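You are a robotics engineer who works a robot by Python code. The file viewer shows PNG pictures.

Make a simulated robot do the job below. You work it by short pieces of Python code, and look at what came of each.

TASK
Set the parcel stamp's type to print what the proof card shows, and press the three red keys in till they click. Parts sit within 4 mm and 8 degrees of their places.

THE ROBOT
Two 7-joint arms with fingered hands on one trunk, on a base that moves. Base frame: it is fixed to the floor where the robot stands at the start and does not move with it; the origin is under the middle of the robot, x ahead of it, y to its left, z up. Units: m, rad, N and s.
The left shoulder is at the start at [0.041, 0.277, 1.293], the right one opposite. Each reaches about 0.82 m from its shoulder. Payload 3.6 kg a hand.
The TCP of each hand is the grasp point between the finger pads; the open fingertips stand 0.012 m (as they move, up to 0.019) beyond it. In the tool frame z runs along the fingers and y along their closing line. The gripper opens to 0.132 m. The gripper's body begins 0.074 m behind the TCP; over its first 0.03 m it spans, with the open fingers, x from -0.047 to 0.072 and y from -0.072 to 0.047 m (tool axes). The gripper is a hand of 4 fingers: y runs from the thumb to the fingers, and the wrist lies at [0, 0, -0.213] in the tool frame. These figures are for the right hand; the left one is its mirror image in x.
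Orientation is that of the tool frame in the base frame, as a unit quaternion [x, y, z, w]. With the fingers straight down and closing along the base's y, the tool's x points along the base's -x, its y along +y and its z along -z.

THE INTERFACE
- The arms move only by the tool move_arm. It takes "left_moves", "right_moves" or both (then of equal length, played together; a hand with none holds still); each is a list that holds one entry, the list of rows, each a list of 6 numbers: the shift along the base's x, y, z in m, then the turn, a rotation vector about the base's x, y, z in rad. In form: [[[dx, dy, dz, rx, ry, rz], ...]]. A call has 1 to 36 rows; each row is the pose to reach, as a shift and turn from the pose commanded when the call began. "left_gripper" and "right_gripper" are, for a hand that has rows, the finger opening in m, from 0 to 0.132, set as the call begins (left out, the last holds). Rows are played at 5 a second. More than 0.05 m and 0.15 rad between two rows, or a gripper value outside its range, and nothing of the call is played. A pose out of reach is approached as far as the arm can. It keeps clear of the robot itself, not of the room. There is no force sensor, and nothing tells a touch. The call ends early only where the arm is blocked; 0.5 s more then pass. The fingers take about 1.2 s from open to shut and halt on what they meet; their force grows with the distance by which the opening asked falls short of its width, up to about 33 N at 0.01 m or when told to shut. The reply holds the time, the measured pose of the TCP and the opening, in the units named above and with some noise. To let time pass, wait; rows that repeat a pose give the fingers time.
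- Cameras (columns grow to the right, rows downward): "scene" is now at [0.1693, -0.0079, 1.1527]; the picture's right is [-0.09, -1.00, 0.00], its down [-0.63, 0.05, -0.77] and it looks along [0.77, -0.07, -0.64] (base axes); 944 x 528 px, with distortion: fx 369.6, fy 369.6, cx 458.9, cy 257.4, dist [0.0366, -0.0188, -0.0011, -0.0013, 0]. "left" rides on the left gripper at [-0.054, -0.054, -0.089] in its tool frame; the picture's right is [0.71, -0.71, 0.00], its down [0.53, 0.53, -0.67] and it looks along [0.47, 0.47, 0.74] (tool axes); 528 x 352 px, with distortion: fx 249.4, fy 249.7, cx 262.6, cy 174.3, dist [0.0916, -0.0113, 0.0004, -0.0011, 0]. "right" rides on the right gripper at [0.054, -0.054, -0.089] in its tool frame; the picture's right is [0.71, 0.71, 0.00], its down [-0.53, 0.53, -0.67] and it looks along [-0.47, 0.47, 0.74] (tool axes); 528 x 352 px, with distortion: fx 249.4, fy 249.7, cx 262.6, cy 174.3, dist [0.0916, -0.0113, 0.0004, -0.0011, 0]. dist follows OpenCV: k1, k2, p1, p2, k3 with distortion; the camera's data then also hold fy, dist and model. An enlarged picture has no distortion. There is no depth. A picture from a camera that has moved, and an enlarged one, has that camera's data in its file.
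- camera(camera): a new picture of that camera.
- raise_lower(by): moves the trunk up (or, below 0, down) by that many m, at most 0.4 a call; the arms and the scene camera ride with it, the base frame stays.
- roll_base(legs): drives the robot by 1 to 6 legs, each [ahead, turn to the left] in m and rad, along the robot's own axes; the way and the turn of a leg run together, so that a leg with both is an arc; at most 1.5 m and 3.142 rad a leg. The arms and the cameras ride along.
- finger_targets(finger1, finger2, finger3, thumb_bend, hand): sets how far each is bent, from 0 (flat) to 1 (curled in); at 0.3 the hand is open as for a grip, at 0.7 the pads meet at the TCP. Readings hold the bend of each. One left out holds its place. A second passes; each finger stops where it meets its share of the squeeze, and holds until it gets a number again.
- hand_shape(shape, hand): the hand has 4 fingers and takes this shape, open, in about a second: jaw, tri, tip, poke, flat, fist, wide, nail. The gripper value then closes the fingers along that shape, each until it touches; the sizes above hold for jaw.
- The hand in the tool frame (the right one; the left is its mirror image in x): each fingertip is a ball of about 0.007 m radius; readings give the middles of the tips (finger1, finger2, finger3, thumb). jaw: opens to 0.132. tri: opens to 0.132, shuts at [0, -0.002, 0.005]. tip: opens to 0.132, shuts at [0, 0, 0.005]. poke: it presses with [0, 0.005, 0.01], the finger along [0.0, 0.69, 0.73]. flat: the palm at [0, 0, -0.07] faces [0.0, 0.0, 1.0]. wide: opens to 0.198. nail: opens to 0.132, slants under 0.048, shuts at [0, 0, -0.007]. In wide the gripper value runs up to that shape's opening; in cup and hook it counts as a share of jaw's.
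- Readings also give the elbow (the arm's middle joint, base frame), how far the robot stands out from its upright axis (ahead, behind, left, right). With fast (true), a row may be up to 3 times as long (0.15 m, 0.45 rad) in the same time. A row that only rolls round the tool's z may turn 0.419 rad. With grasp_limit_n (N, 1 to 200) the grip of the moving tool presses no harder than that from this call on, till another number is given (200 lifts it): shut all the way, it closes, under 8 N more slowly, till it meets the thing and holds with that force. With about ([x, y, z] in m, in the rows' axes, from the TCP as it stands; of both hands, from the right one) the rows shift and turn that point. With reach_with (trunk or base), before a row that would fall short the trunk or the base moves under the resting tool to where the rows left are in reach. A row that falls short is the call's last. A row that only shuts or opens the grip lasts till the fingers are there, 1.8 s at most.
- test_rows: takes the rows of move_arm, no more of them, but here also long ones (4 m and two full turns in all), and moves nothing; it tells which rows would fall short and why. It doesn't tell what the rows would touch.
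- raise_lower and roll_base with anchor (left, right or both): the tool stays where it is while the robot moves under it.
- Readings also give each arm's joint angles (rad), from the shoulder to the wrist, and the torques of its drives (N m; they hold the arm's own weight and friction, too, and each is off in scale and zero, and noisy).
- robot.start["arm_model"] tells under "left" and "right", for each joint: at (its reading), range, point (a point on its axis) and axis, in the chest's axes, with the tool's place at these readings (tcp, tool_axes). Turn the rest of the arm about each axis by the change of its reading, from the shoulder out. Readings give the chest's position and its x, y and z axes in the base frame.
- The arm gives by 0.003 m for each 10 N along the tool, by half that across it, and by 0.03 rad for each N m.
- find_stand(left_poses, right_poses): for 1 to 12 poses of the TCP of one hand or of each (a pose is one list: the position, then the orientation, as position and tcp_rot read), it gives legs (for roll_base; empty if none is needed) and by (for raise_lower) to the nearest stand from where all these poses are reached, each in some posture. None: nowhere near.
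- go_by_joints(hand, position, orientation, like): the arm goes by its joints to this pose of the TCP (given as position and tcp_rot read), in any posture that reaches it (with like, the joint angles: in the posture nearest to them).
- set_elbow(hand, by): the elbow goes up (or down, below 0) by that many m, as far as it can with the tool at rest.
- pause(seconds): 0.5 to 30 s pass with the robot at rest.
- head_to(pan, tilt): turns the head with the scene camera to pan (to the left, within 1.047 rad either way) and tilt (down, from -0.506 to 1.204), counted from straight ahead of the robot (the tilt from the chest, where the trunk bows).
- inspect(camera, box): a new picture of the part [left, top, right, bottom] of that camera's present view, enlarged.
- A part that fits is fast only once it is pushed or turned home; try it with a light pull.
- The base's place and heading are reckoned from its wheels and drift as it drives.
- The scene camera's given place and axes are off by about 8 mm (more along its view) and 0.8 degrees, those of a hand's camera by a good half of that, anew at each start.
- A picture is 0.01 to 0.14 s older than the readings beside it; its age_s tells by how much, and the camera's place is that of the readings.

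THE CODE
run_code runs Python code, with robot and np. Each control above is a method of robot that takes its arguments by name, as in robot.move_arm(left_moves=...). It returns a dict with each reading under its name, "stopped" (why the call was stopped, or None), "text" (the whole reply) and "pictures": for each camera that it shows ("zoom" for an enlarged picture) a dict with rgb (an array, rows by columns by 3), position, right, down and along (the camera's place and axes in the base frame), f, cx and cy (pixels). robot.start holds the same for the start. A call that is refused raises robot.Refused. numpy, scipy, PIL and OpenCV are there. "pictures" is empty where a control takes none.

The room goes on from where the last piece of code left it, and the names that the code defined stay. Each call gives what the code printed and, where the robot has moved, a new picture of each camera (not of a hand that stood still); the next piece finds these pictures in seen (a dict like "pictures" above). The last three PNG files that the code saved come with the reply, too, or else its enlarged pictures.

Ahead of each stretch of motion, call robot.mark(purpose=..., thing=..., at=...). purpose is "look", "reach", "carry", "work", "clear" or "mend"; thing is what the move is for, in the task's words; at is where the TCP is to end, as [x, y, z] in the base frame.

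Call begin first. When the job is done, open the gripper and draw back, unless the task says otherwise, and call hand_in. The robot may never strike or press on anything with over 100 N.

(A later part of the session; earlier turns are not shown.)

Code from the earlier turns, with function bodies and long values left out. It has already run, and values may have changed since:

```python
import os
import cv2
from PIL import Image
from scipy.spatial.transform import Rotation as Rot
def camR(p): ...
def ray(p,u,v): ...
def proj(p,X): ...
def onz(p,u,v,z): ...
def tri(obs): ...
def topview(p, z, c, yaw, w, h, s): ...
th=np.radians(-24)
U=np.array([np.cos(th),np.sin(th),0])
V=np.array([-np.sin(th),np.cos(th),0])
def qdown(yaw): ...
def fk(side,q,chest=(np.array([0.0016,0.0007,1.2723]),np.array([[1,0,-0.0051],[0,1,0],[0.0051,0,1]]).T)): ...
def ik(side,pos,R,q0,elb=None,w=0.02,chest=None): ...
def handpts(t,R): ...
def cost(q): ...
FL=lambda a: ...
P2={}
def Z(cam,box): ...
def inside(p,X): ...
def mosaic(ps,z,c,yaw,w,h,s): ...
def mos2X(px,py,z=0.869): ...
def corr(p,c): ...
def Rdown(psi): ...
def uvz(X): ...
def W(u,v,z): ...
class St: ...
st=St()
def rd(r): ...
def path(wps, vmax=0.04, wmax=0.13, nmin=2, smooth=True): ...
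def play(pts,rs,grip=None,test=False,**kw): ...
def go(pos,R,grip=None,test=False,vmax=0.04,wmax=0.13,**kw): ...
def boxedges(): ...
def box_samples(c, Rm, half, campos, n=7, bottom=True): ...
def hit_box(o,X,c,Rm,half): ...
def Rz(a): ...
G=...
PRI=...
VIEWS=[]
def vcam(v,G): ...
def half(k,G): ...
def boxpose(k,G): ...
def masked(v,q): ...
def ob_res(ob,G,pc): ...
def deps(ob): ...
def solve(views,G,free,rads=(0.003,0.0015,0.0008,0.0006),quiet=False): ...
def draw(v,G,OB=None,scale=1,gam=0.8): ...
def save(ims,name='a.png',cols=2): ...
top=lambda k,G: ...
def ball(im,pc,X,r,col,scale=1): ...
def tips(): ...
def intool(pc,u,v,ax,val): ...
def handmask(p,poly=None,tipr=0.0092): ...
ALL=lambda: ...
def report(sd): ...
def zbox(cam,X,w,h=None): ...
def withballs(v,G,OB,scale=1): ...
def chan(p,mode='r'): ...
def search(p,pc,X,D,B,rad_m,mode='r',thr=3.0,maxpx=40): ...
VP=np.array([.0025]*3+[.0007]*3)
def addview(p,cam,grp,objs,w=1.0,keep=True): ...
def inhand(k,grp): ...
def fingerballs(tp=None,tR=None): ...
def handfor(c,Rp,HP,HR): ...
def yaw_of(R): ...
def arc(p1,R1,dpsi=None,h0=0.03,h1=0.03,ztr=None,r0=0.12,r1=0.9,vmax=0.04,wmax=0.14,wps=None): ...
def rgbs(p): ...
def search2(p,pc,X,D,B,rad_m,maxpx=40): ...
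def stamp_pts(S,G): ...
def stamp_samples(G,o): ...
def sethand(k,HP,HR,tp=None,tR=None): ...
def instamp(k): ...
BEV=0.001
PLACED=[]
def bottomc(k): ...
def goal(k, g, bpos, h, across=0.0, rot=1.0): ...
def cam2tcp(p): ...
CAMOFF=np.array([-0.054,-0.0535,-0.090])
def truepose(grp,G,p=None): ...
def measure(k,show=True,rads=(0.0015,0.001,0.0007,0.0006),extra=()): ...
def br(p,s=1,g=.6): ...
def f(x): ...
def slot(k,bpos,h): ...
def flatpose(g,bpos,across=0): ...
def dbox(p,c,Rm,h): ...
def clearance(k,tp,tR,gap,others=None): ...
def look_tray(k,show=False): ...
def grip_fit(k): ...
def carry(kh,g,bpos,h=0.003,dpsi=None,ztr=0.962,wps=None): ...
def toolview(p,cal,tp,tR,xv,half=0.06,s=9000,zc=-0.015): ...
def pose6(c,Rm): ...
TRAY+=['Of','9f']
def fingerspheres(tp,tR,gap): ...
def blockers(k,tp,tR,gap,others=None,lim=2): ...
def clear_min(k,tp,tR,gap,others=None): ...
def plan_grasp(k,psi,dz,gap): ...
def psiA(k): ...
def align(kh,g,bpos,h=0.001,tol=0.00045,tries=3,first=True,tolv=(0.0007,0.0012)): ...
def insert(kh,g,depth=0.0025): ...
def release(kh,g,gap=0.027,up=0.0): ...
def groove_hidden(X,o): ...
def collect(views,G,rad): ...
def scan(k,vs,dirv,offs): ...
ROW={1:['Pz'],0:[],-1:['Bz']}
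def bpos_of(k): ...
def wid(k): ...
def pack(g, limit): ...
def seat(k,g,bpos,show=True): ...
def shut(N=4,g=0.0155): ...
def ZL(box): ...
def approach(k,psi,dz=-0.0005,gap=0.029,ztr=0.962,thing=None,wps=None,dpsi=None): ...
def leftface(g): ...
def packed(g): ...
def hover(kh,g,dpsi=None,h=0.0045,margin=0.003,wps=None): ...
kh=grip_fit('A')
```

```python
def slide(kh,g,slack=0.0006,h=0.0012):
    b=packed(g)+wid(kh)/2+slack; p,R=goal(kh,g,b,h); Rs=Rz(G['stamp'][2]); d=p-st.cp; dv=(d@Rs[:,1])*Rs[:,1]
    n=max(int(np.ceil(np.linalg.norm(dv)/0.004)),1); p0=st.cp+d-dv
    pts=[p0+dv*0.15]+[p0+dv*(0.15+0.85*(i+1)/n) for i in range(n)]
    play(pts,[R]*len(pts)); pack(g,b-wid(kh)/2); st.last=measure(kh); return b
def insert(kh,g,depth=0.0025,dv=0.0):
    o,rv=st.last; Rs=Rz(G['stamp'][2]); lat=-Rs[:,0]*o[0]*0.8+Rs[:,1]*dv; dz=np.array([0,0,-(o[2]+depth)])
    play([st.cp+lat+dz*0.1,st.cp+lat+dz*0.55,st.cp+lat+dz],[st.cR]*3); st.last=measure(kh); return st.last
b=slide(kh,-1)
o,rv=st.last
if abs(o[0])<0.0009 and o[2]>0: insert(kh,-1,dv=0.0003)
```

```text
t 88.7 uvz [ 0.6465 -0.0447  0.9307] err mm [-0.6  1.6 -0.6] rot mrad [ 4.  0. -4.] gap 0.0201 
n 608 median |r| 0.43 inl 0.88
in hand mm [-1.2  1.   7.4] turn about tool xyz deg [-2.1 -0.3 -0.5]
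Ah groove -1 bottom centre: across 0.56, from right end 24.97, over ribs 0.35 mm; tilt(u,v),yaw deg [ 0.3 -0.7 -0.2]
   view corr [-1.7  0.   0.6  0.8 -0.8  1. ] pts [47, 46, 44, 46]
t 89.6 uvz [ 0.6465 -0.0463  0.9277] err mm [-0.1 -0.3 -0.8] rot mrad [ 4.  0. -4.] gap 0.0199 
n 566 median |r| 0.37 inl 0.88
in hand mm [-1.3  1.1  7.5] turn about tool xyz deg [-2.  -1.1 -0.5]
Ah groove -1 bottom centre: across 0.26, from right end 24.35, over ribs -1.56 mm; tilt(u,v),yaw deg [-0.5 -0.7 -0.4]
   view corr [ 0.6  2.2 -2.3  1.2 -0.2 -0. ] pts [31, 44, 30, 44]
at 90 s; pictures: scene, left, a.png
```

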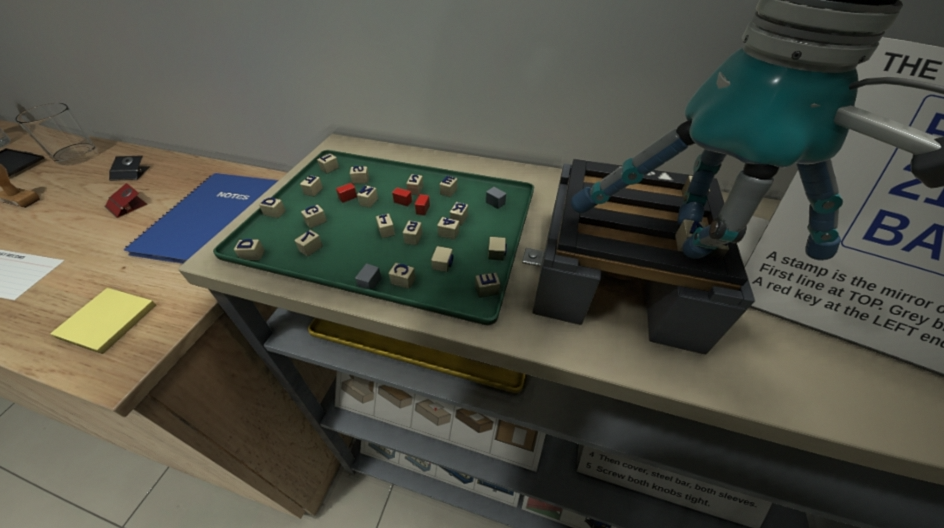

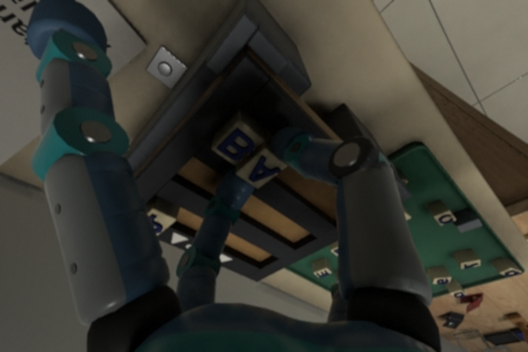

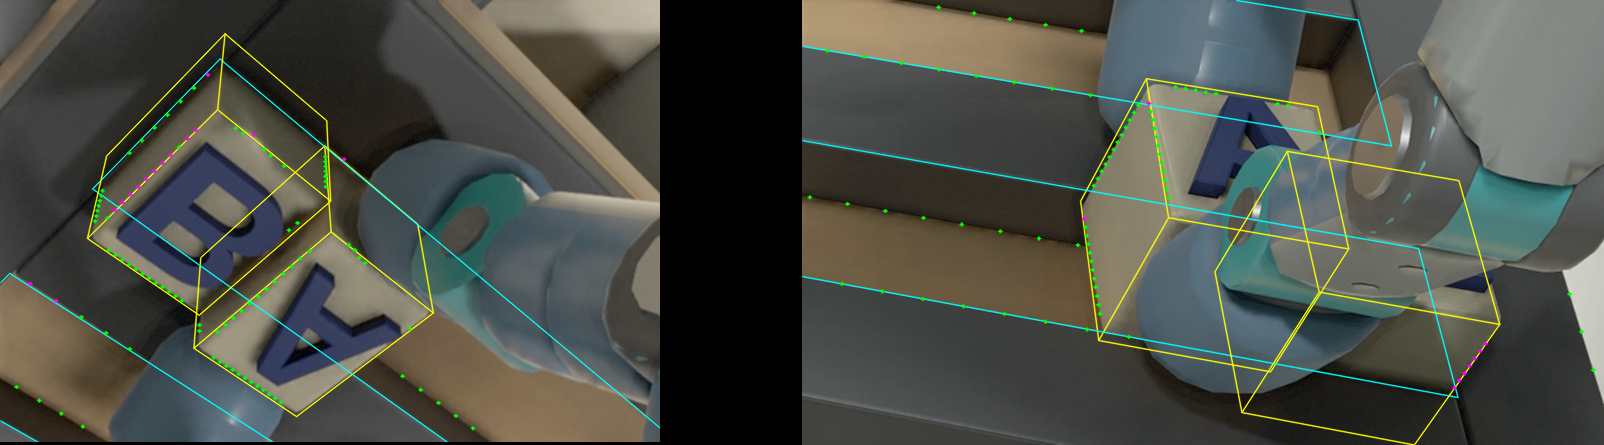

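```python
release(kh,-1); Image.open('a.png').save('b.png')
ims=[]
for k in ['G','S','T','E1','D1','2','1','D2','E2','C','4','7']:
    best=None
    for v in VIEWS:
        if v['cam']!='left' or v['grp'] not in('l1','l2','l3'): continue
        pc=vcam(v,G); X=top(k,G)
        if (X-pc['position'])@pc['along']<0.05 or inside(pc,X)[0]<35 or masked(v,proj(pc,X))[0]: continue
        d=X-pc['position']; s_=pc['f']/(d@pc['along'])*(abs(d[2])/np.linalg.norm(d))**2
        if best is None or s_>best[0]: best=(s_,pc)
    pc=best[1] if best else vcam(VIEWS[1],G)
    im=topview(pc,G['ztop'][0]+0.0018,G['p_'+k][:2],G['p_'+k][2],0.02,0.026,7000)[:,::-1]
    im=np.ascontiguousarray((255*(im/255.)**.6).astype(np.uint8)); cv2.putText(im,k,(2,14),0,0.5,(255,255,0)); ims.append(im)
save(ims,'a.png',cols=12)
```

```text
open t 90.9 0.027 [[-0.0936, -0.0001, -0.0069], [-0.0003, 0.0205, 0.0059], [0.0946, 0.0002, -0.0074], [0.0, -0.0193, 0.0056]]
Az groove -1 bottom centre: across 0.11, from right end 24.70, over ribs -6.99 mm; tilt(u,v),yaw deg [-0.8 -1.1 -0.9]
   pts [37, 0, 41, 0]
at 91 s; pictures: scene, left, b.png, a.png
```

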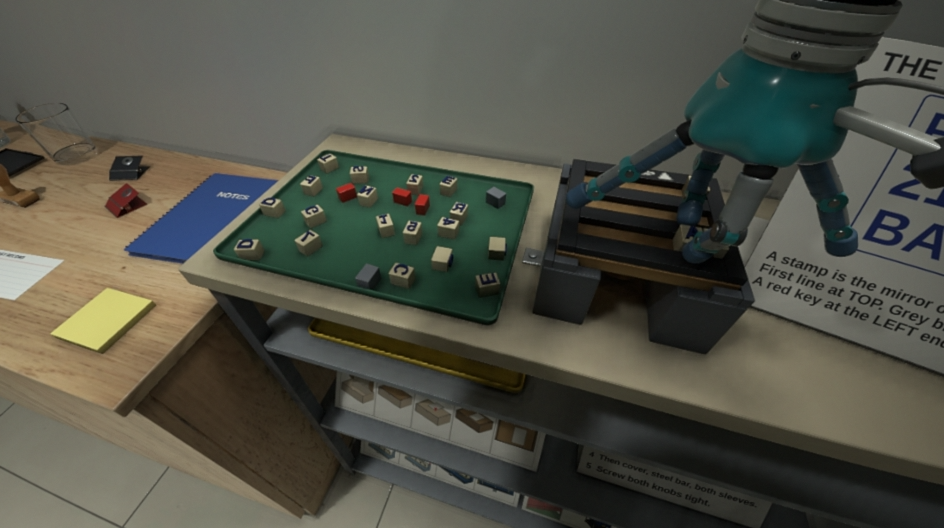

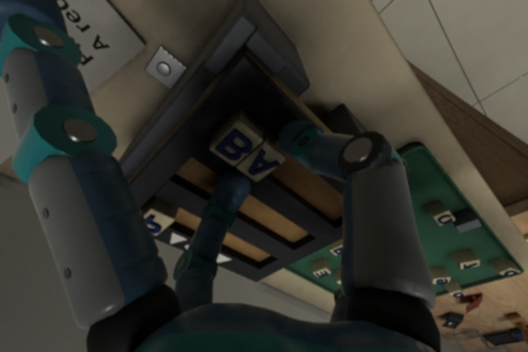

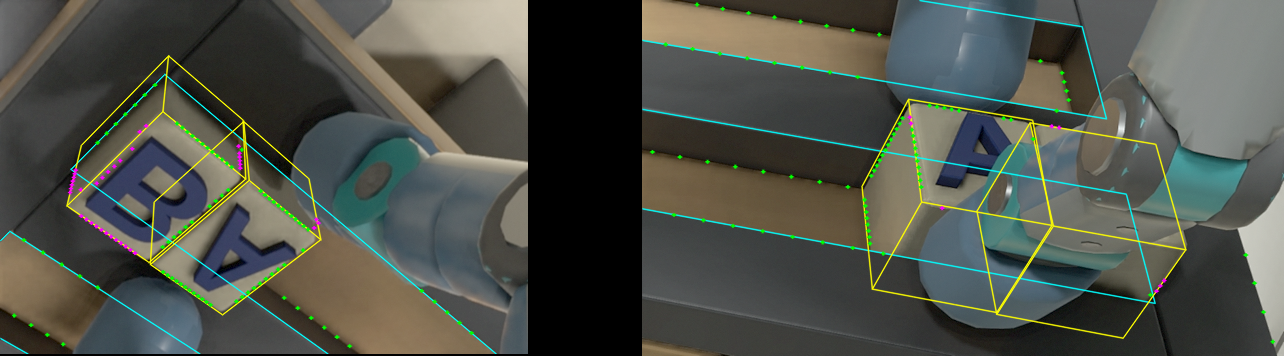

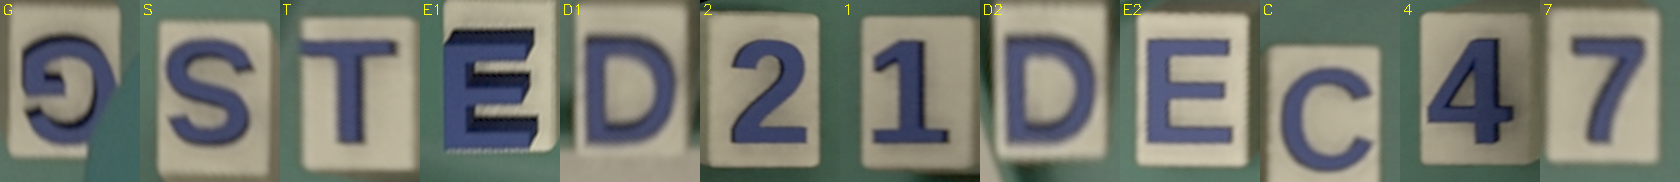

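```python
G['p_G'][2]+=np.pi
def pickup(k,psi,**kw):
    approach(k,psi,**kw)
    if abs(st.goff[0])>0.0022 or abs(st.goff[2])>0.0015 or abs(st.goff[1])>0.0025:
        go(st.cp-st.gR.apply(st.goff)*0.9,st.cR); look_tray(k)
    r=shut()
    if not 0.0275<r['left_fingertips'][1][1]-r['left_fingertips'][3][1]<0.035: raise Exception('odd grip')
    kh=grip_fit(k); save([draw(st.gv[0],G,st.gOB,0.8,0.6)],'g.png'); os.remove('g.png'); return kh
def place(kh,g,slack=0.0006,depth=0.0025):
    b=slide(kh,g,slack); o,rv=st.last
    if abs(o[0])>0.001 or o[2]<-0.0002 or abs(o[1]-b)>0.0015: print('CHECK before insert'); return False
    z0=st.HP[2]; insert(kh,g,depth=depth,dv=0.0003); o,rv=st.last
    if o[2]>-0.0012 or abs(o[0])>0.00065 or np.abs(rv).max()>0.06: print('CHECK before release'); return False
    release(kh,g); return True
kh=pickup('G',psiA('G'))
hover(kh,-1,dpsi=-2.5)
place(kh,-1)
```

```text
grasp G psi 32 (0, 0, 0) ['pinch-K1 11.6', 'side-floor 13.1', 'pinch-N 18.5']
t 95.8 uvz [0.6722 0.347  0.8613] err mm [-0.7  2.5 -1.8] rot mrad [ 1. -4.  1.] gap 0.0289 
n 306 median |r| 0.66 inl 0.93
true-reading mm [ 0.8 -1.8  0.8] piece top in tool [ 0.7 -0.3 18.5]
t 96.6 uvz [0.6716 0.3461 0.8429] err mm [-1.1  2.1 -0.9] rot mrad [ 1. -4.  1.] gap 0.0289 
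n 248 median |r| 0.75 inl 0.92
true-reading mm [ 0.1 -2.5 -0.1] piece top in tool [-1.4 -0.4 -0.8]
   off the plan (tool) mm [1.4 0.4 0.3]
shut t 97.7 gap 0.0205 [[-0.0907, 0.0003, -0.0042], [0.0002, 0.0159, 0.0052], [0.0896, 0.0005, -0.0041], [0.0006, -0.016, 0.005]]
n 475 median |r| 0.61 inl 0.94
in hand mm [-1.1  0.5  6.7] turn about tool xyz deg [ 0.6  1.4 -0.7]
t 102.5 uvz [ 0.6475 -0.0275  0.9331] err mm [ 0.8 -1.3 -0.3] rot mrad [-1.  1. -1.] gap 0.0204 
   gap 0.0204 [[-0.0852, -0.0005, -0.0001], [0.0002, 0.0159, 0.0052], [0.0824, 0.0, 0.0001], [0.0006, -0.016, 0.005]] q7 -1.641
n 690 median |r| 0.59 inl 0.9
in hand mm [-1.4  0.1  6. ] turn about tool xyz deg [-0.2  0.5  0.4]
Gh groove -1 bottom centre: across 0.62, from right end 42.83, over ribs 4.65 mm; tilt(u,v),yaw deg [-1.1 -0.9 -1.6]
   view corr [ 1.4  2.3 -2.6  0.3 -0.   0.7] pts [50, 39, 44, 38]
   true-cmd [ 0.9 -0.5 -0.6]
t 103.3 uvz [ 0.647  -0.0286  0.9304] err mm [ 0.8 -0.1  0.4] rot mrad [-2.  2.  2.] gap 0.0204 
n 665 median |r| 0.54 inl 0.89
in hand mm [-1.6 -0.1  5.7] turn about tool xyz deg [-0.6  0.1  0.5]
Gh groove -1 bottom centre: across 0.34, from right end 41.57, over ribs 0.70 mm; tilt(u,v),yaw deg [-0.3 -0.4  0.3]
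   view corr [ 1.6  2.3 -1.1  0.2 -0.4  1.4] pts [44, 40, 39, 39]
t 104.0 uvz [ 0.6467 -0.0285  0.9263] err mm [ 0.8 -0.3 -0.5] rot mrad [-2.  2.  2.] gap 0.0204 
n 635 median |r| 0.44 inl 0.9
in hand mm [-1.6 -0.2  5.6] turn about tool xyz deg [-0.3 -0.3  0.7]
Gh groove -1 bottom centre: across 0.03, from right end 42.28, over ribs -1.61 mm; tilt(u,v),yaw deg [-0.6 -0.2 -0.1]
   view corr [ 4.4  3.5 -0.9  0.3  0.   1.3] pts [40, 40, 32, 39]
open t 105.1 0.0272 [[-0.0869, -0.0001, -0.0027], [0.0004, 0.02, 0.0055], [0.0916, 0.0002, -0.0051], [-0.0007, -0.0196, 0.0046]]
Gz groove -1 bottom centre: across 0.36, from right end 40.79, over ribs -7.08 mm; tilt(u,v),yaw deg [-0.6 -1.5 -0.9]
   pts [32, 0, 36, 0]
at 105 s; pictures: scene, left, a.png
```

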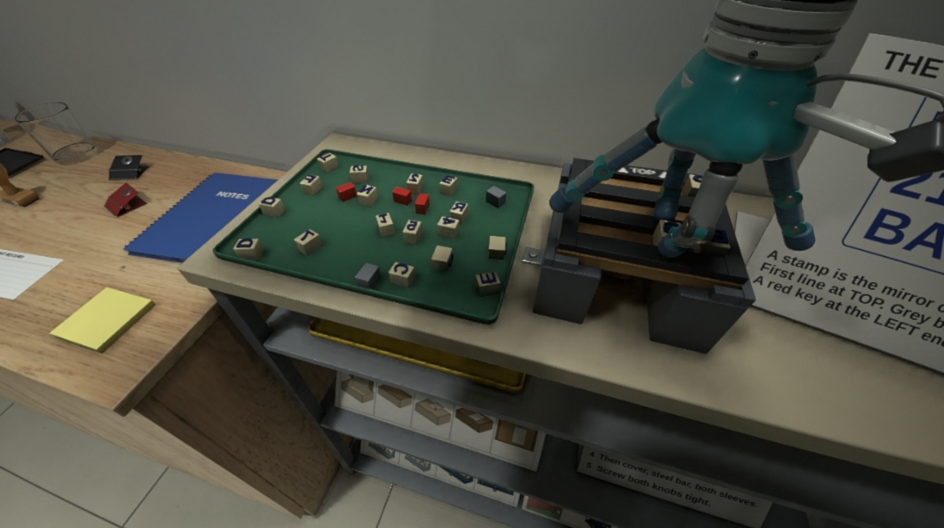

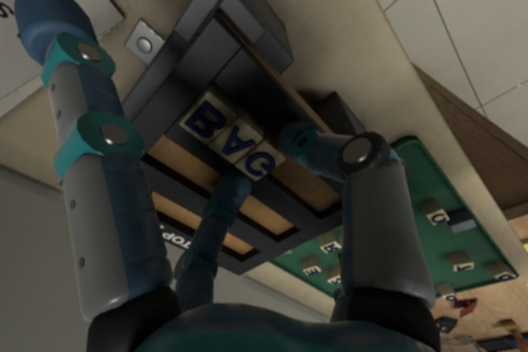

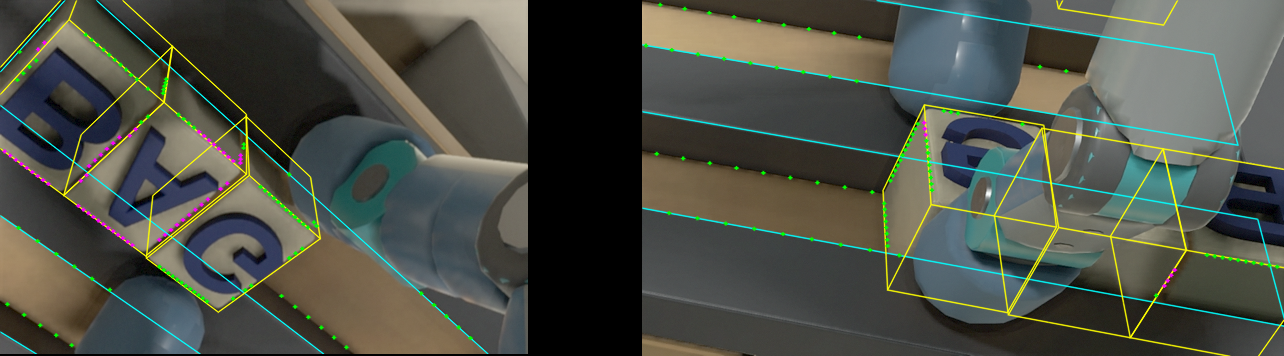

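```python
ims=[]
vS=[v for v in VIEWS if v['p'] is P2['sB_t4']][0]; vL=[v for v in VIEWS if v['p'] is P2['l3_c']][0]
zf=G['ztop'][0]-G['dim'][2]
for v in (vS,vL):
    im=topview(vcam(v,G),zf+0.005,W(0.595,0.225,0),th,0.07,0.06,8000); im=np.ascontiguousarray((255*(im/255.)**.55).astype(np.uint8))
    for u in np.arange(0.57,0.62,0.005):
        y=int(240-(u-0.595)*8000); cv2.line(im,(0,y),(40,y),(255,255,0),1); cv2.putText(im,'%.3f'%u,(42,y+4),0,0.4,(255,255,0))
    ims.append(im)
save(ims,'a.png'); print(uvz(top('g2',G)))
```

```text
[0.5991 0.2347 0.8436]
at 105 s; pictures: a.png
```

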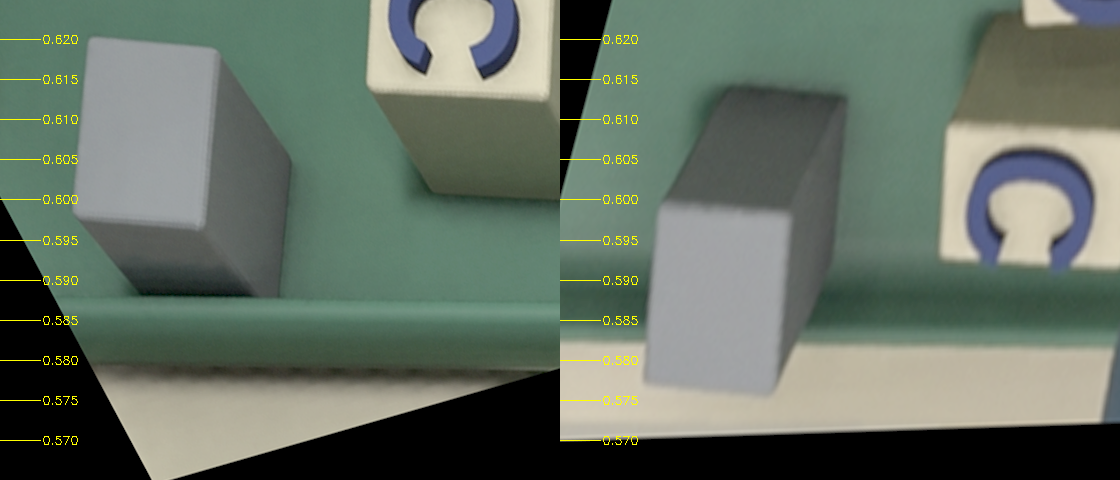

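```python
_measure0=measure
def measure(k,show=True,rads=(0.0015,0.001,0.0007,0.0006),extra=()):
    st.n+=1; gl,gs='l%d'%st.n,'s%d'%st.n; objs=[k,'stamp']+PLACED
    va=addview(ZL([190,95,340,195]),'left',gl,objs,keep=False); vc=addview(ZL([150,0,498,232]),'left',gl,objs,keep=False); ve=addview(ZL([130,120,400,300]),'left',gl,objs,keep=False)
    G['v_'+gl]=st.vl.copy()*0.7; PRI['v_'+gl]=(st.vl.copy()*0.7,VP)
    sethand(k,st.HP,st.HR,*truepose(gl,G))
    vb=addview(zbox('scene',G['p_'+k][:3],100),'scene',gs,objs,keep=False); vd=addview(Z('scene',[545,140,765,300]),'scene',gs,objs,keep=False)
    vs=[va,vb,vc,vd,ve]; FB=fingerballs(*truepose(gl,G))
    for v in vs: v['balls']=FB; v['n']=12; v['mask']=handmask(v['p'],st.poly) if v['cam']=='left' else None; v['only']=['stamp']
    solve(vs,G,['v_'+gl,'v_'+gs],rads=rads[:2],quiet=True)
    sethand(k,st.HP,st.HR,*truepose(gl,G))
    for v in vs[:4]: v['only']=[k,'stamp']
    PRI['p_'+k]=(G['p_'+k].copy(),np.array([.001]*3+[.02]*3))
    OB,sd=solve(vs,G,['p_'+k,'v_'+gl,'v_'+gs],rads=rads[-3:],quiet=True)
    st.vl=G['v_'+gl].copy(); st.vs=vs; st.OB=OB; st.gl=gl
    st.HP,st.HR=inhand(k,gl); out=instamp(k); rr=np.concatenate([o['r'] for o in OB if o['k']==k]); print('   pts',[sum(len(o['r']) for o in OB if o['v'] is v and o['k']==k) for v in vs[:4]],'inl',round(np.mean(np.abs(rr)<2),2))
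    if show: save([draw(va,G,OB,1.0,0.6),draw(vb,G,OB,0.68,0.6)],'a.png')
    return out
kh=pickup('g2',psiA('g2'),dz=0.0025,thing='grey blank')
hover(kh,-1)
```

```text
grasp g2 psi -119 (0, 0, 0) ['side-7 7.3', 'pinch-C 12.4', 'side-floor 16.1']
t 108.7 uvz [0.5989 0.2337 0.8639] err mm [-0.2 -1.  -2.2] rot mrad [4. 2. 2.] gap 0.0293 
n 155 median |r| 0.85 inl 0.7
true-reading mm [ 0.1 -0.6  0.9] piece top in tool [ 1.6 -0.  21.2]
t 109.5 uvz [0.601  0.2367 0.8461] err mm [ 1.8  0.7 -0.9] rot mrad [ 4.  2. -6.] gap 0.0293 
n 115 median |r| 1.05 inl 0.62
true-reading mm [-0.3 -2.4  1.2] piece top in tool [ 0.3 -1.6  3.8]
   off the plan (tool) mm [-0.3  1.6 -1.3]
shut t 110.6 gap 0.0205 [[-0.0894, 0.0002, -0.0044], [-0.0001, 0.0158, 0.0054], [0.0895, 0.0002, -0.0036], [-0.0005, -0.0159, 0.0054]]
n 181 median |r| 0.42 inl 0.91
in hand mm [ 1.   0.3 12. ] turn about tool xyz deg [ 0.4 -2.1  0.4]
t 113.6 uvz [ 0.6493 -0.0124  0.9378] err mm [ 2.2  0.4 -0.9] rot mrad [ 2.  1. -8.] gap 0.0196 
   gap 0.0196 [[-0.0834, 0.0004, -0.0001], [-0.0001, 0.0158, 0.0054], [0.0893, 0.0002, -0.0027], [-0.0004, -0.0148, 0.0055]] q7 -1.628
in hand mm [ 0.3  0.2 11.5] turn about tool xyz deg [ 2.3 -1.3  0.3]
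g2h groove -1 bottom centre: across 1.71, from right end 60.16, over ribs 4.64 mm; tilt(u,v),yaw deg [ 1.2  1.9 -0.2]
   pts [43, 50, 47, 50] inl 0.91
   true-cmd [ 2.   0.7 -0.4]
at 114 s; pictures: scene, left, a.png
```

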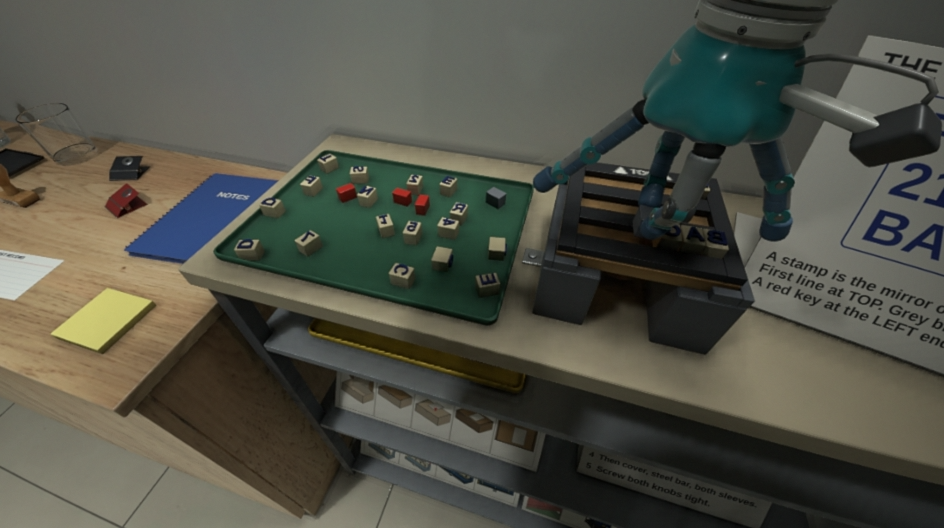

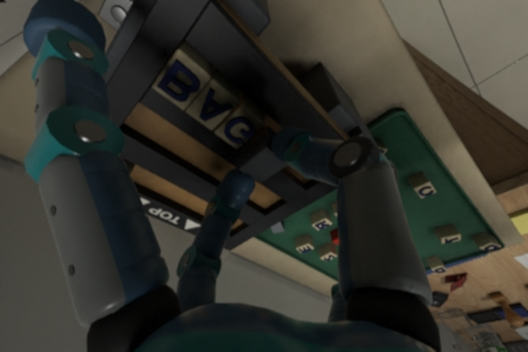

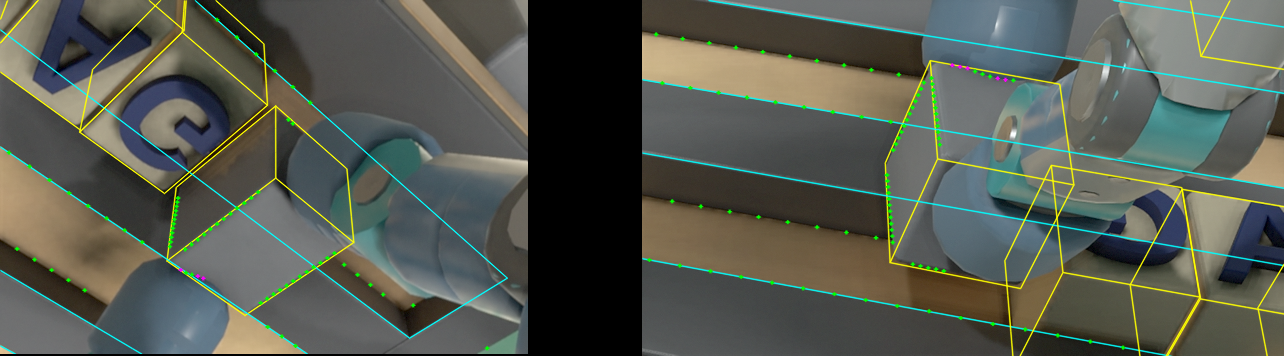

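```python
def place(kh,g,slack=0.0006,depth=None,gap=0.027):
    b=slide(kh,g,slack); o,rv=st.last
    if abs(o[0])>0.0011 or o[2]<-0.0004 or abs(o[1]-b)>0.0018: print('CHECK before insert'); return False
    if depth is None: depth=float(np.clip(st.HP[2]+0.00855-0.0125-0.001,0.002,0.004))
    insert(kh,g,depth=depth,dv=0.0003); o,rv=st.last
    if o[2]>-0.0012 or abs(o[0])>0.00075 or np.abs(rv).max()>0.07: print('CHECK before release'); return False
    res=release(kh,g,gap=gap); ok=res[0][2]<-0.006
    if not ok: print('CHECK seat')
    return ok
if place(kh,-1):
    Image.open('a.png').save('b.png')
    psi=psiA('4')+np.pi; print(np.degrees(psiA('4')),np.degrees(psi))
    for ps in (psiA('4'),psi-2*np.pi if psi>np.pi else psi): plan_grasp('4',ps,0.0015,0.028)
```

```text
t 114.5 uvz [ 0.644  -0.0164  0.9355] err mm [-0.6 -0.7  0.3] rot mrad [-1.  1. -2.] gap 0.0196 
in hand mm [ 0.4  0.4 11.5] turn about tool xyz deg [ 3.  -0.9  0.1]
g2h groove -1 bottom centre: across -1.01, from right end 56.90, over ribs 1.82 mm; tilt(u,v),yaw deg [0.2 0.9 0.5]
   pts [37, 53, 38, 52] inl 0.89
t 115.3 uvz [ 0.6468 -0.0161  0.9295] err mm [ 1.3 -0.8  0.1] rot mrad [-0.  5. -4.] gap 0.0196 
in hand mm [ 0.6 -0.3 11.3] turn about tool xyz deg [ 3.  -0.4  0.2]
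g2h groove -1 bottom centre: across -0.68, from right end 56.27, over ribs -3.43 mm; tilt(u,v),yaw deg [0.6 0.9 0.5]
   pts [35, 47, 31, 47] inl 0.84
open t 116.6 0.0269 [[-0.0932, 0.0009, -0.0069], [-0.0003, 0.0202, 0.0052], [0.0947, 0.0005, -0.0072], [0.0002, -0.0196, 0.0054]]
g2z groove -1 bottom centre: across 0.25, from right end 56.05, over ribs -7.25 mm; tilt(u,v),yaw deg [-0.6 -1.5 -0.5]
   pts [35, 0, 46, 0]
153.2560778650937 333.2560778650937
grasp 4 psi 153 (0, 0.001, 0) ['pinch-5 1.9', 'side-C 5.3', 'pinch-R 13.1']
grasp 4 psi -27 (0, -0.001, 0) ['pinch-5 1.9', 'side-C 5.3', 'pinch-R 13.1']
at 117 s; pictures: scene, left, a.png, b.png
```

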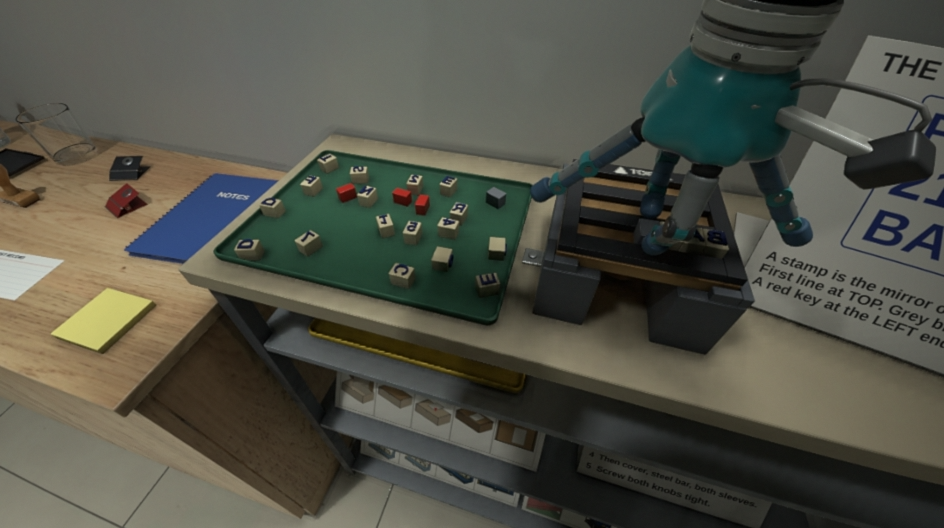

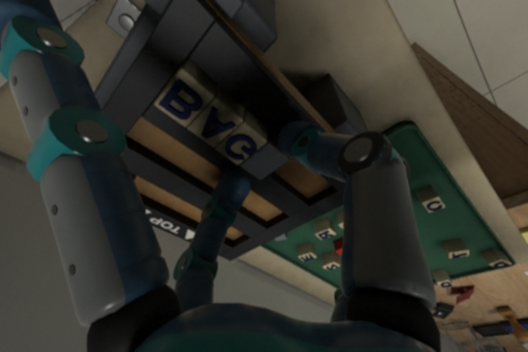

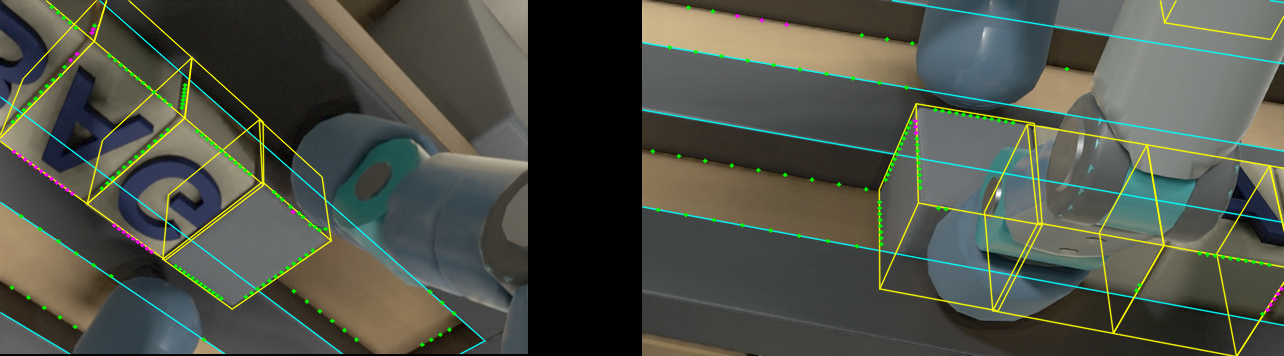

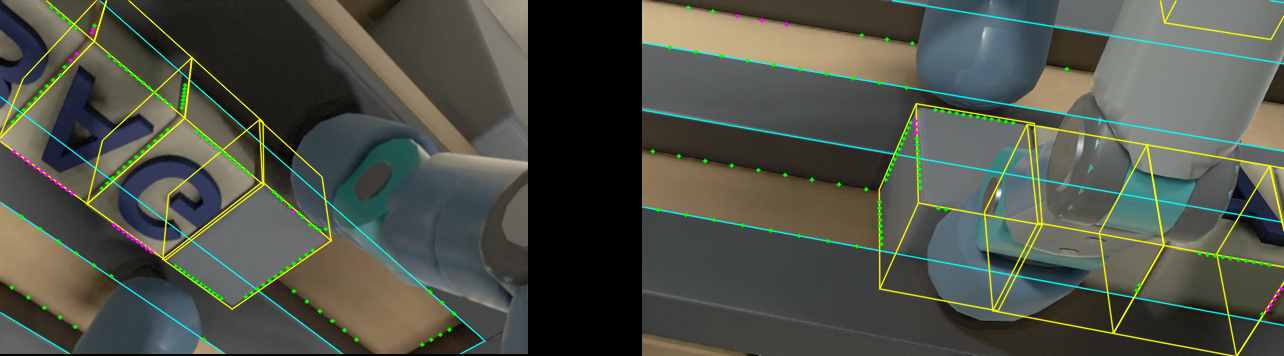

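```python
def refit_tray(keys,box=(330,190,530,310),rads=(0.003,0.002,0.001,0.0006),show=False):
    st.n+=1; gs='s%d'%st.n
    v=addview(Z('scene',list(box)),'scene',gs,TRAY,keep=False); v['only']=[k for k in TRAY if k not in keys]; v['n']=10
    solve([v],G,['v_'+gs],rads=(0.0015,0.0007),quiet=True); v['only']=list(keys)
    for k in keys:
        x0=G['p_'+k].copy()
        PRI['p_'+k]=(x0,np.array([.005,.005,.2]) if len(x0)==3 else np.array([.004,.004,.0001,.05,.05,.05]))
    OB,sd=solve([v],G,['p_'+k for k in keys],rads=rads)
    for k in keys: c,Rm,h=boxpose(k,G); print(k,uvz(c),round(np.degrees(np.arctan2(Rm[:,0]@V,Rm[:,0]@U)),1),np.round(Rm[2],3))
    if show: save([draw(v,G,OB,0.8,0.7)],'b.png')
for k in ('Of','9f'): G['p_'+k][2]=G['ztop'][0]-G['dim'][2]+G['dim'][1]/2
refit_tray(['C','Of','9f'],box=(370,215,520,305),show=True)
kh=pickup('4',psiA('4')-np.pi,dz=0.0015,gap=0.028)
hover(kh,-1,dpsi=1.6)
```

```text
n 149 median |r| 0.38 inl 0.91
C [0.6115 0.202  0.835 ] 86.2 [0. 0. 1.]
Of [0.6471 0.17   0.8345] 1.7 [-0.059  0.998  0.009]
9f [0.6796 0.1149 0.8345] 9.8 [0.003 1.    0.003]
grasp 4 psi -27 (0, -0.001, 0) ['pinch-5 1.9', 'side-C 5.9', 'pinch-R 13.1']
t 120.0 uvz [0.6966 0.1796 0.867 ] err mm [-1.5  1.5  1.9] rot mrad [-1.  6. -6.] gap 0.0282 
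n 411 median |r| 0.6 inl 0.89
true-reading mm [ 1.  -1.4 -0.7] piece top in tool [ 0.3 -0.1 22.7]
t 120.8 uvz [0.6987 0.1785 0.8445] err mm [0.2 0.5 0.3] rot mrad [-1.  6. -6.] gap 0.0282 
n 249 median |r| 0.9 inl 0.79
true-reading mm [ 0.  -0.2  0.3] piece top in tool [ 1.6 -0.2  1.2]
   off the plan (tool) mm [-0.6  0.2  0.3]
shut t 121.8 gap 0.0194 [[-0.0891, -0.0004, -0.0038], [-0.0004, 0.017, 0.0056], [0.089, -0.0005, -0.0042], [0.0003, -0.0156, 0.0049]]
n 508 median |r| 0.67 inl 0.82
in hand mm [ 2.  -0.1  9.3] turn about tool xyz deg [ 0.2 -2.  -0.3]
t 125.2 uvz [0.6495 0.0088 0.9372] err mm [2.  2.7 1.3] rot mrad [-1.  1. -1.] gap 0.0142 
   gap 0.0142 [[-0.0918, -0.0004, -0.0062], [-0.0002, 0.0142, 0.0044], [0.0922, -0.0005, -0.0063], [-0.0001, -0.0138, 0.0057]] q7 1.47
in hand mm [ 2.2 -0.3  9.1] turn about tool xyz deg [ 0.2 -2.  -0.5]
4h groove -1 bottom centre: across 0.75, from right end 75.81, over ribs 2.89 mm; tilt(u,v),yaw deg [-0.  -0.   0.1]
   pts [1, 3, 2, 8] inl 0.71
   true-cmd [ 0.6  0.9 -1.8]
at 125 s; pictures: scene, left, b.png, a.png
```

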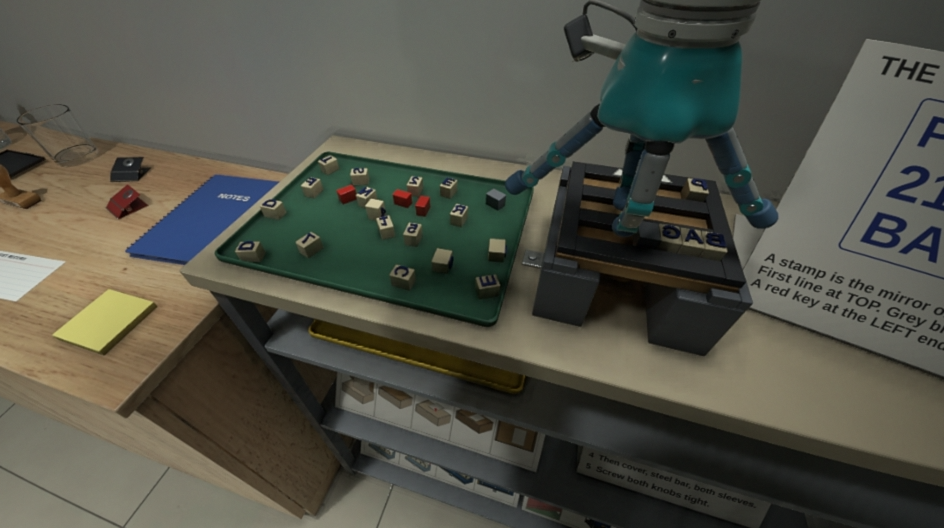

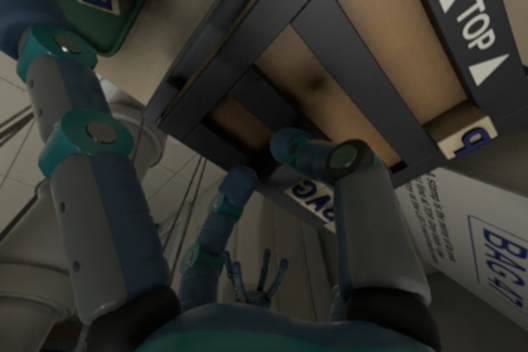

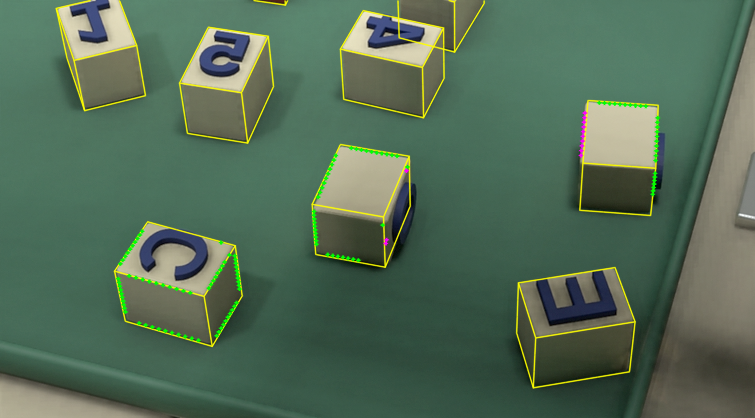

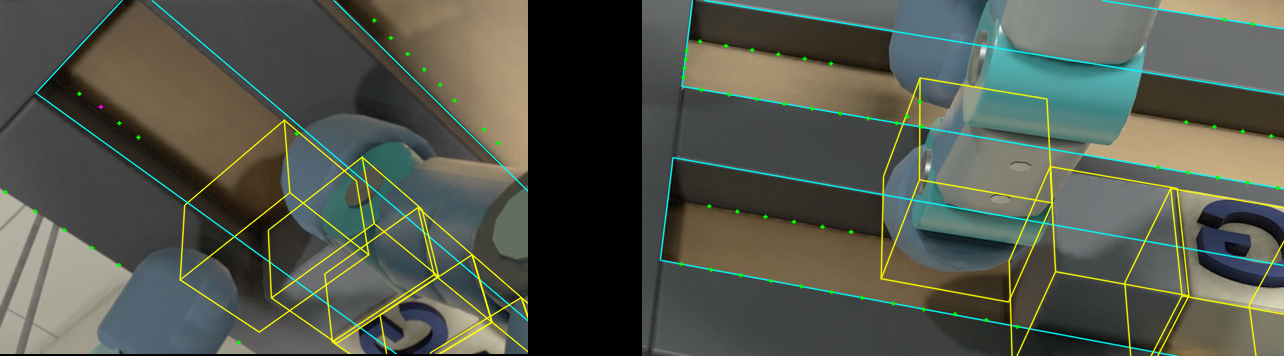

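```python
z1=Z('scene',[325,165,445,245])
save([br(z1,1,.75)],'a.png')
```

```text
at 125 s; pictures: a.png
```

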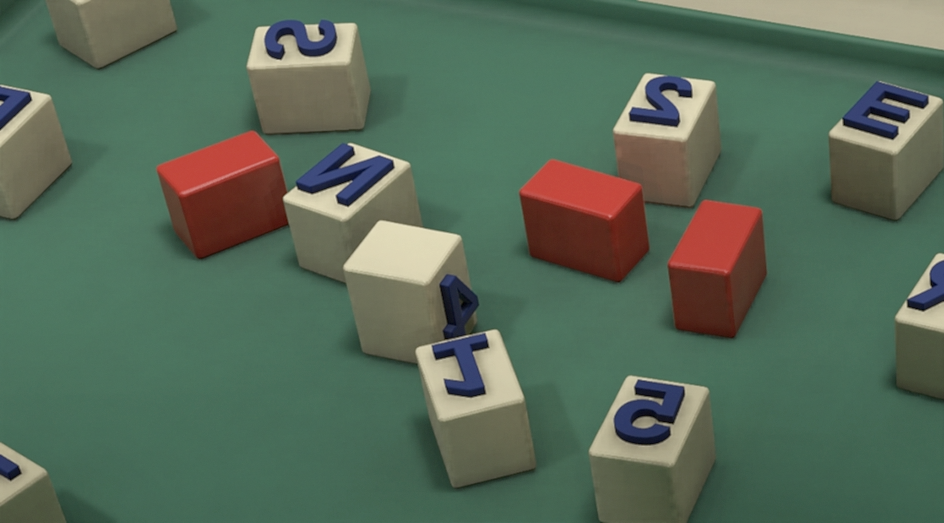

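```python
st.n+=1; gs='s%d'%st.n
v=addview(z1,'scene',gs,TRAY,keep=False); v['only']=['S','2','K2','K3','5','E1','T']; solve([v],G,['v_'+gs],rads=(0.0015,0.0007)); pc=vcam(v,G)
def fit_corners(pc,cs_,z):
    X=np.array([onz(pc,*q,z) for q in cs_]); e=(X[0]-X[3]+X[1]-X[2]); e[2]=0; f_=X[1]-X[0]+X[2]-X[3]; print('sides',np.linalg.norm(e)/2*1e3,np.linalg.norm(f_)/2*1e3); return X.mean(0),e/np.linalg.norm(e)
c,e=fit_corners(pc,[(380,221),(463,234),(433,282),(344,265)],zf+0.022); n_=np.cross(e,[0,0,1]); a_=np.array([0,0,1.])
G['p_4f']=pose6(c-[0,0,0.011],np.c_[a_,np.cross(n_,a_),n_]); TRAY.append('4f')
c,e=fit_corners(pc,[(355,142),(411,162),(345,222),(283,196)],G['ztop'][0]); N0=G['p_N'].copy(); G['p_N']=np.r_[c[:2],np.arctan2(e[1],e[0])]
print('N was',uvz(np.r_[N0[:2],0]),np.degrees(N0[2]-th))
old={k:G['p_'+k].copy() for k in ('1','K1','K2','5')}
refit_tray(['4f','N','1','K1','K2','5'],box=(325,165,445,245),rads=(0.002,0.001,0.0006),show=True)
for k in old: print(k,np.round((G['p_'+k]-old[k])*[1e3,1e3,57.3],1))
print('4 normal',uvz(boxpose('4f',G)[1][:,2]))
```

```text
n 284 median |r| 0.84 inl 0.83
sides 14.854876096178797 17.842173535125966
sides 21.906772488105275 15.433689999114046
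N was [0.7287 0.2993 0.    ] -3.715719980039591
n 352 median |r| 0.66 inl 0.84
4f [0.7061 0.2777 0.8375] -135.0 [ 0.996 -0.064 -0.064]
N [0.7291 0.3013 0.835 ] -10.9 [0. 0. 1.]
1 [0.6809 0.2529 0.835 ] -143.3 [0. 0. 1.]
K1 [0.7284 0.3299 0.835 ] -38.5 [0. 0. 1.]
K2 [0.7402 0.2555 0.835 ] 79.8 [0. 0. 1.]
5 [0.6778 0.2163 0.835 ] 3.5 [0. 0. 1.]
1 [ 0.1  0.1 -0.1]
K1 [-0.7  0.1  0.2]
K2 [-0.7  0.1 -1.3]
5 [-0.1  0.1  0.5]
4 normal [ 0.0052 -0.9979 -0.064 ]
at 125 s; pictures: b.png
```

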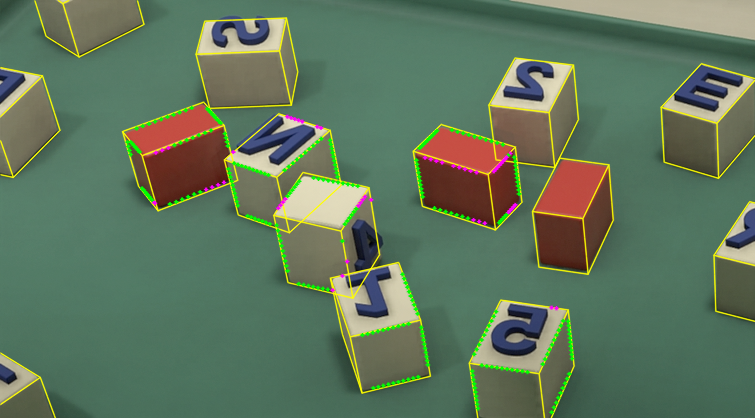

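```python
def setpose(k,c,a_,n_): G['p_'+k]=pose6(c,np.c_[a_,np.cross(n_,a_),n_])
c4=boxpose('4f',G)[0].copy(); c4[2]=zf+0.011; n4=W(0.01,-1,0); n4/=np.linalg.norm(n4); setpose('4f',c4,np.array([0,0,1.]),n4)
def roll_plan(c,n_,s0,gap=0.06,tilt=10,uoff=0.0,H=0.0177,rt=0.008,thmax=58):
    # thumb rolls the piece about its lower edge on the far side from the face normal n_
    d=-n_; psi=np.arctan2(-d[0],d[1]); R=Rdown(psi)*Rot.from_euler('x',np.radians(-tilt))
    if R.apply([0,1,0])[2]<0: R=Rdown(psi)*Rot.from_euler('x',np.radians(tilt))
    tipc=np.array([0,-(gap/2+rt),0.0042]); piv=np.r_[(c+d*H/2)[:2],zf]+np.cross(d,[0,0,1])*uoff; pts=[]
    for t in np.radians(np.linspace(0,thmax,7)):
        s_=s0-rt*t*0.8; x=-(H+rt)*np.cos(t)+s_*np.sin(t); z=(H+rt)*np.sin(t)+s_*np.cos(t)
        pts.append(piv+d*x+[0,0,z]-R.apply(tipc))
    return pts,R,d
pts4,R4,d4=roll_plan(c4,n4,0.018,uoff=0.002)
start=pts4[0]-d4*0.005+[0,0,-0.001]
print(uvz(start),[np.round(uvz(p),4) for p in pts4[::3]],np.degrees(yaw_of(R4)))
for p in (start,pts4[2],pts4[-1]): print(clear_min('4f',p,R4,0.06))
robot.mark(purpose='mend',thing='type piece 4 (roll it face up)',at=FL(pts4[-1]))
r=play(*arc(start+[0,0,0.022],R4,ztr=0.962),grip=0.06,grasp_limit_n=200); print(r['left_fingertips'])
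G['p_tmp']=np.r_[c4[:2],0]; tp,tR=look_tray('tmp',True); print(uvz(tp-st.cp)*1e3)
```

```text
[0.7079 0.2925 0.8542] [array([0.7079, 0.2975, 0.8552]), array([0.7078, 0.3079, 0.8626]), array([0.7077, 0.3194, 0.8651])] -23.42706130231652
(np.float64(0.00526247972301056), ['pinch-1 5.3', 'pinch-K1 7.5', 'pinch-K3 13.3'])
(np.float64(0.01012370446544556), ['pinch-1 10.1', 'pinch-K1 15.7', 'pinch-K2 19.2'])
(np.float64(0.011006431209657379), ['pinch-N 11.0', 'pinch-1 19.9', 'side-7 21.4'])
t 128.6 uvz [0.7095 0.2936 0.8791] err mm [1.6 1.  2.9] rot mrad [-3. -1. -8.] gap 0.0587 
[[-0.0918, -0.0004, -0.0062], [0.0002, 0.0376, 0.0051], [0.0922, -0.0005, -0.0063], [-0.0002, -0.0355, 0.0065]]
n 506 median |r| 1.11 inl 0.69
true-reading mm [-0.7 -0.6  0.7] piece top in tool [  2.8 -21.2  33.1]
[0.9251 0.4509 3.6256]
at 129 s; pictures: scene, left, b.png
```

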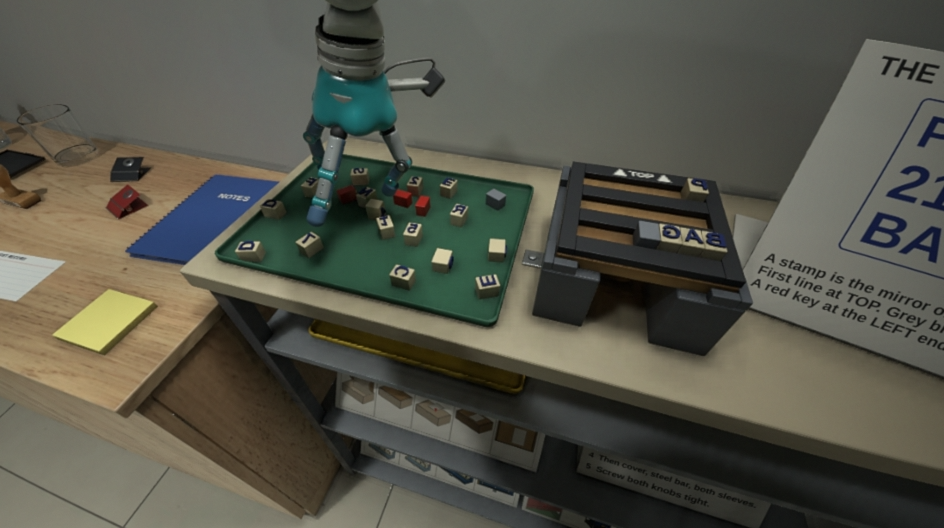

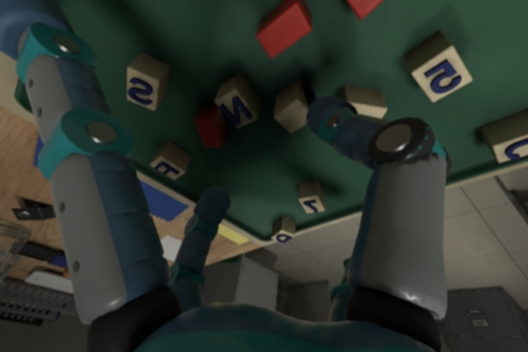

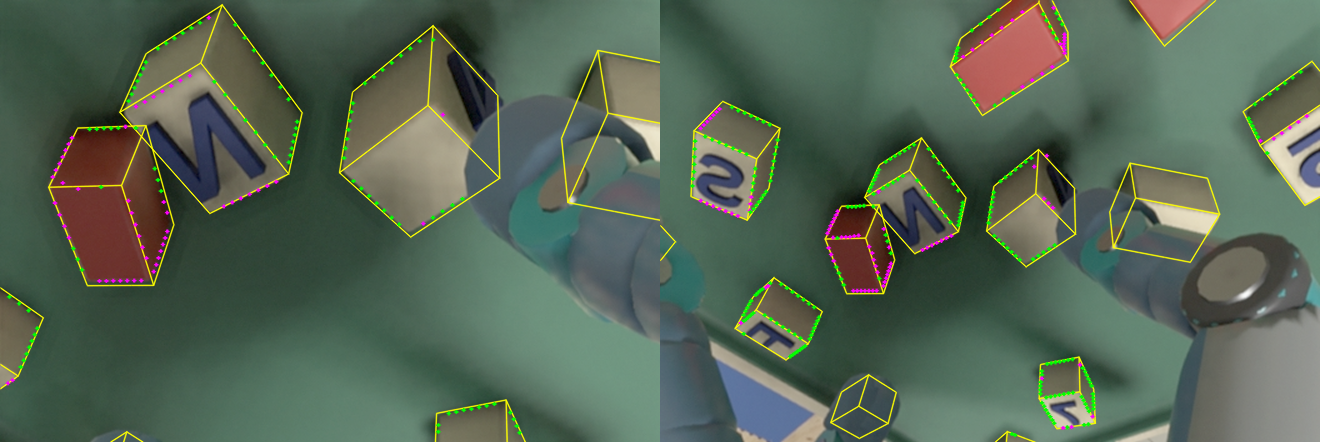

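```python
off=0.8*(tp-st.cp)
P_=[start+[0,0,0.012],start+[0,0,0.003],start,pts4[0]-d4*0.002]+pts4+[pts4[-1]+d4*0.001+[0,0,0.008]]
r=play([p-off for p in P_],[R4]*len(P_))
save([br(Z('left',[170,50,380,190]),1,.6),br(Z('scene',[315,165,435,245]),.68,.7)],'a.png')
```

```text
t 131.3 uvz [0.7068 0.3215 0.8721] err mm [-0.2  1.4  1.9] rot mrad [-5.  3. -5.] gap 0.0587
at 131 s; pictures: scene, left, a.png
```

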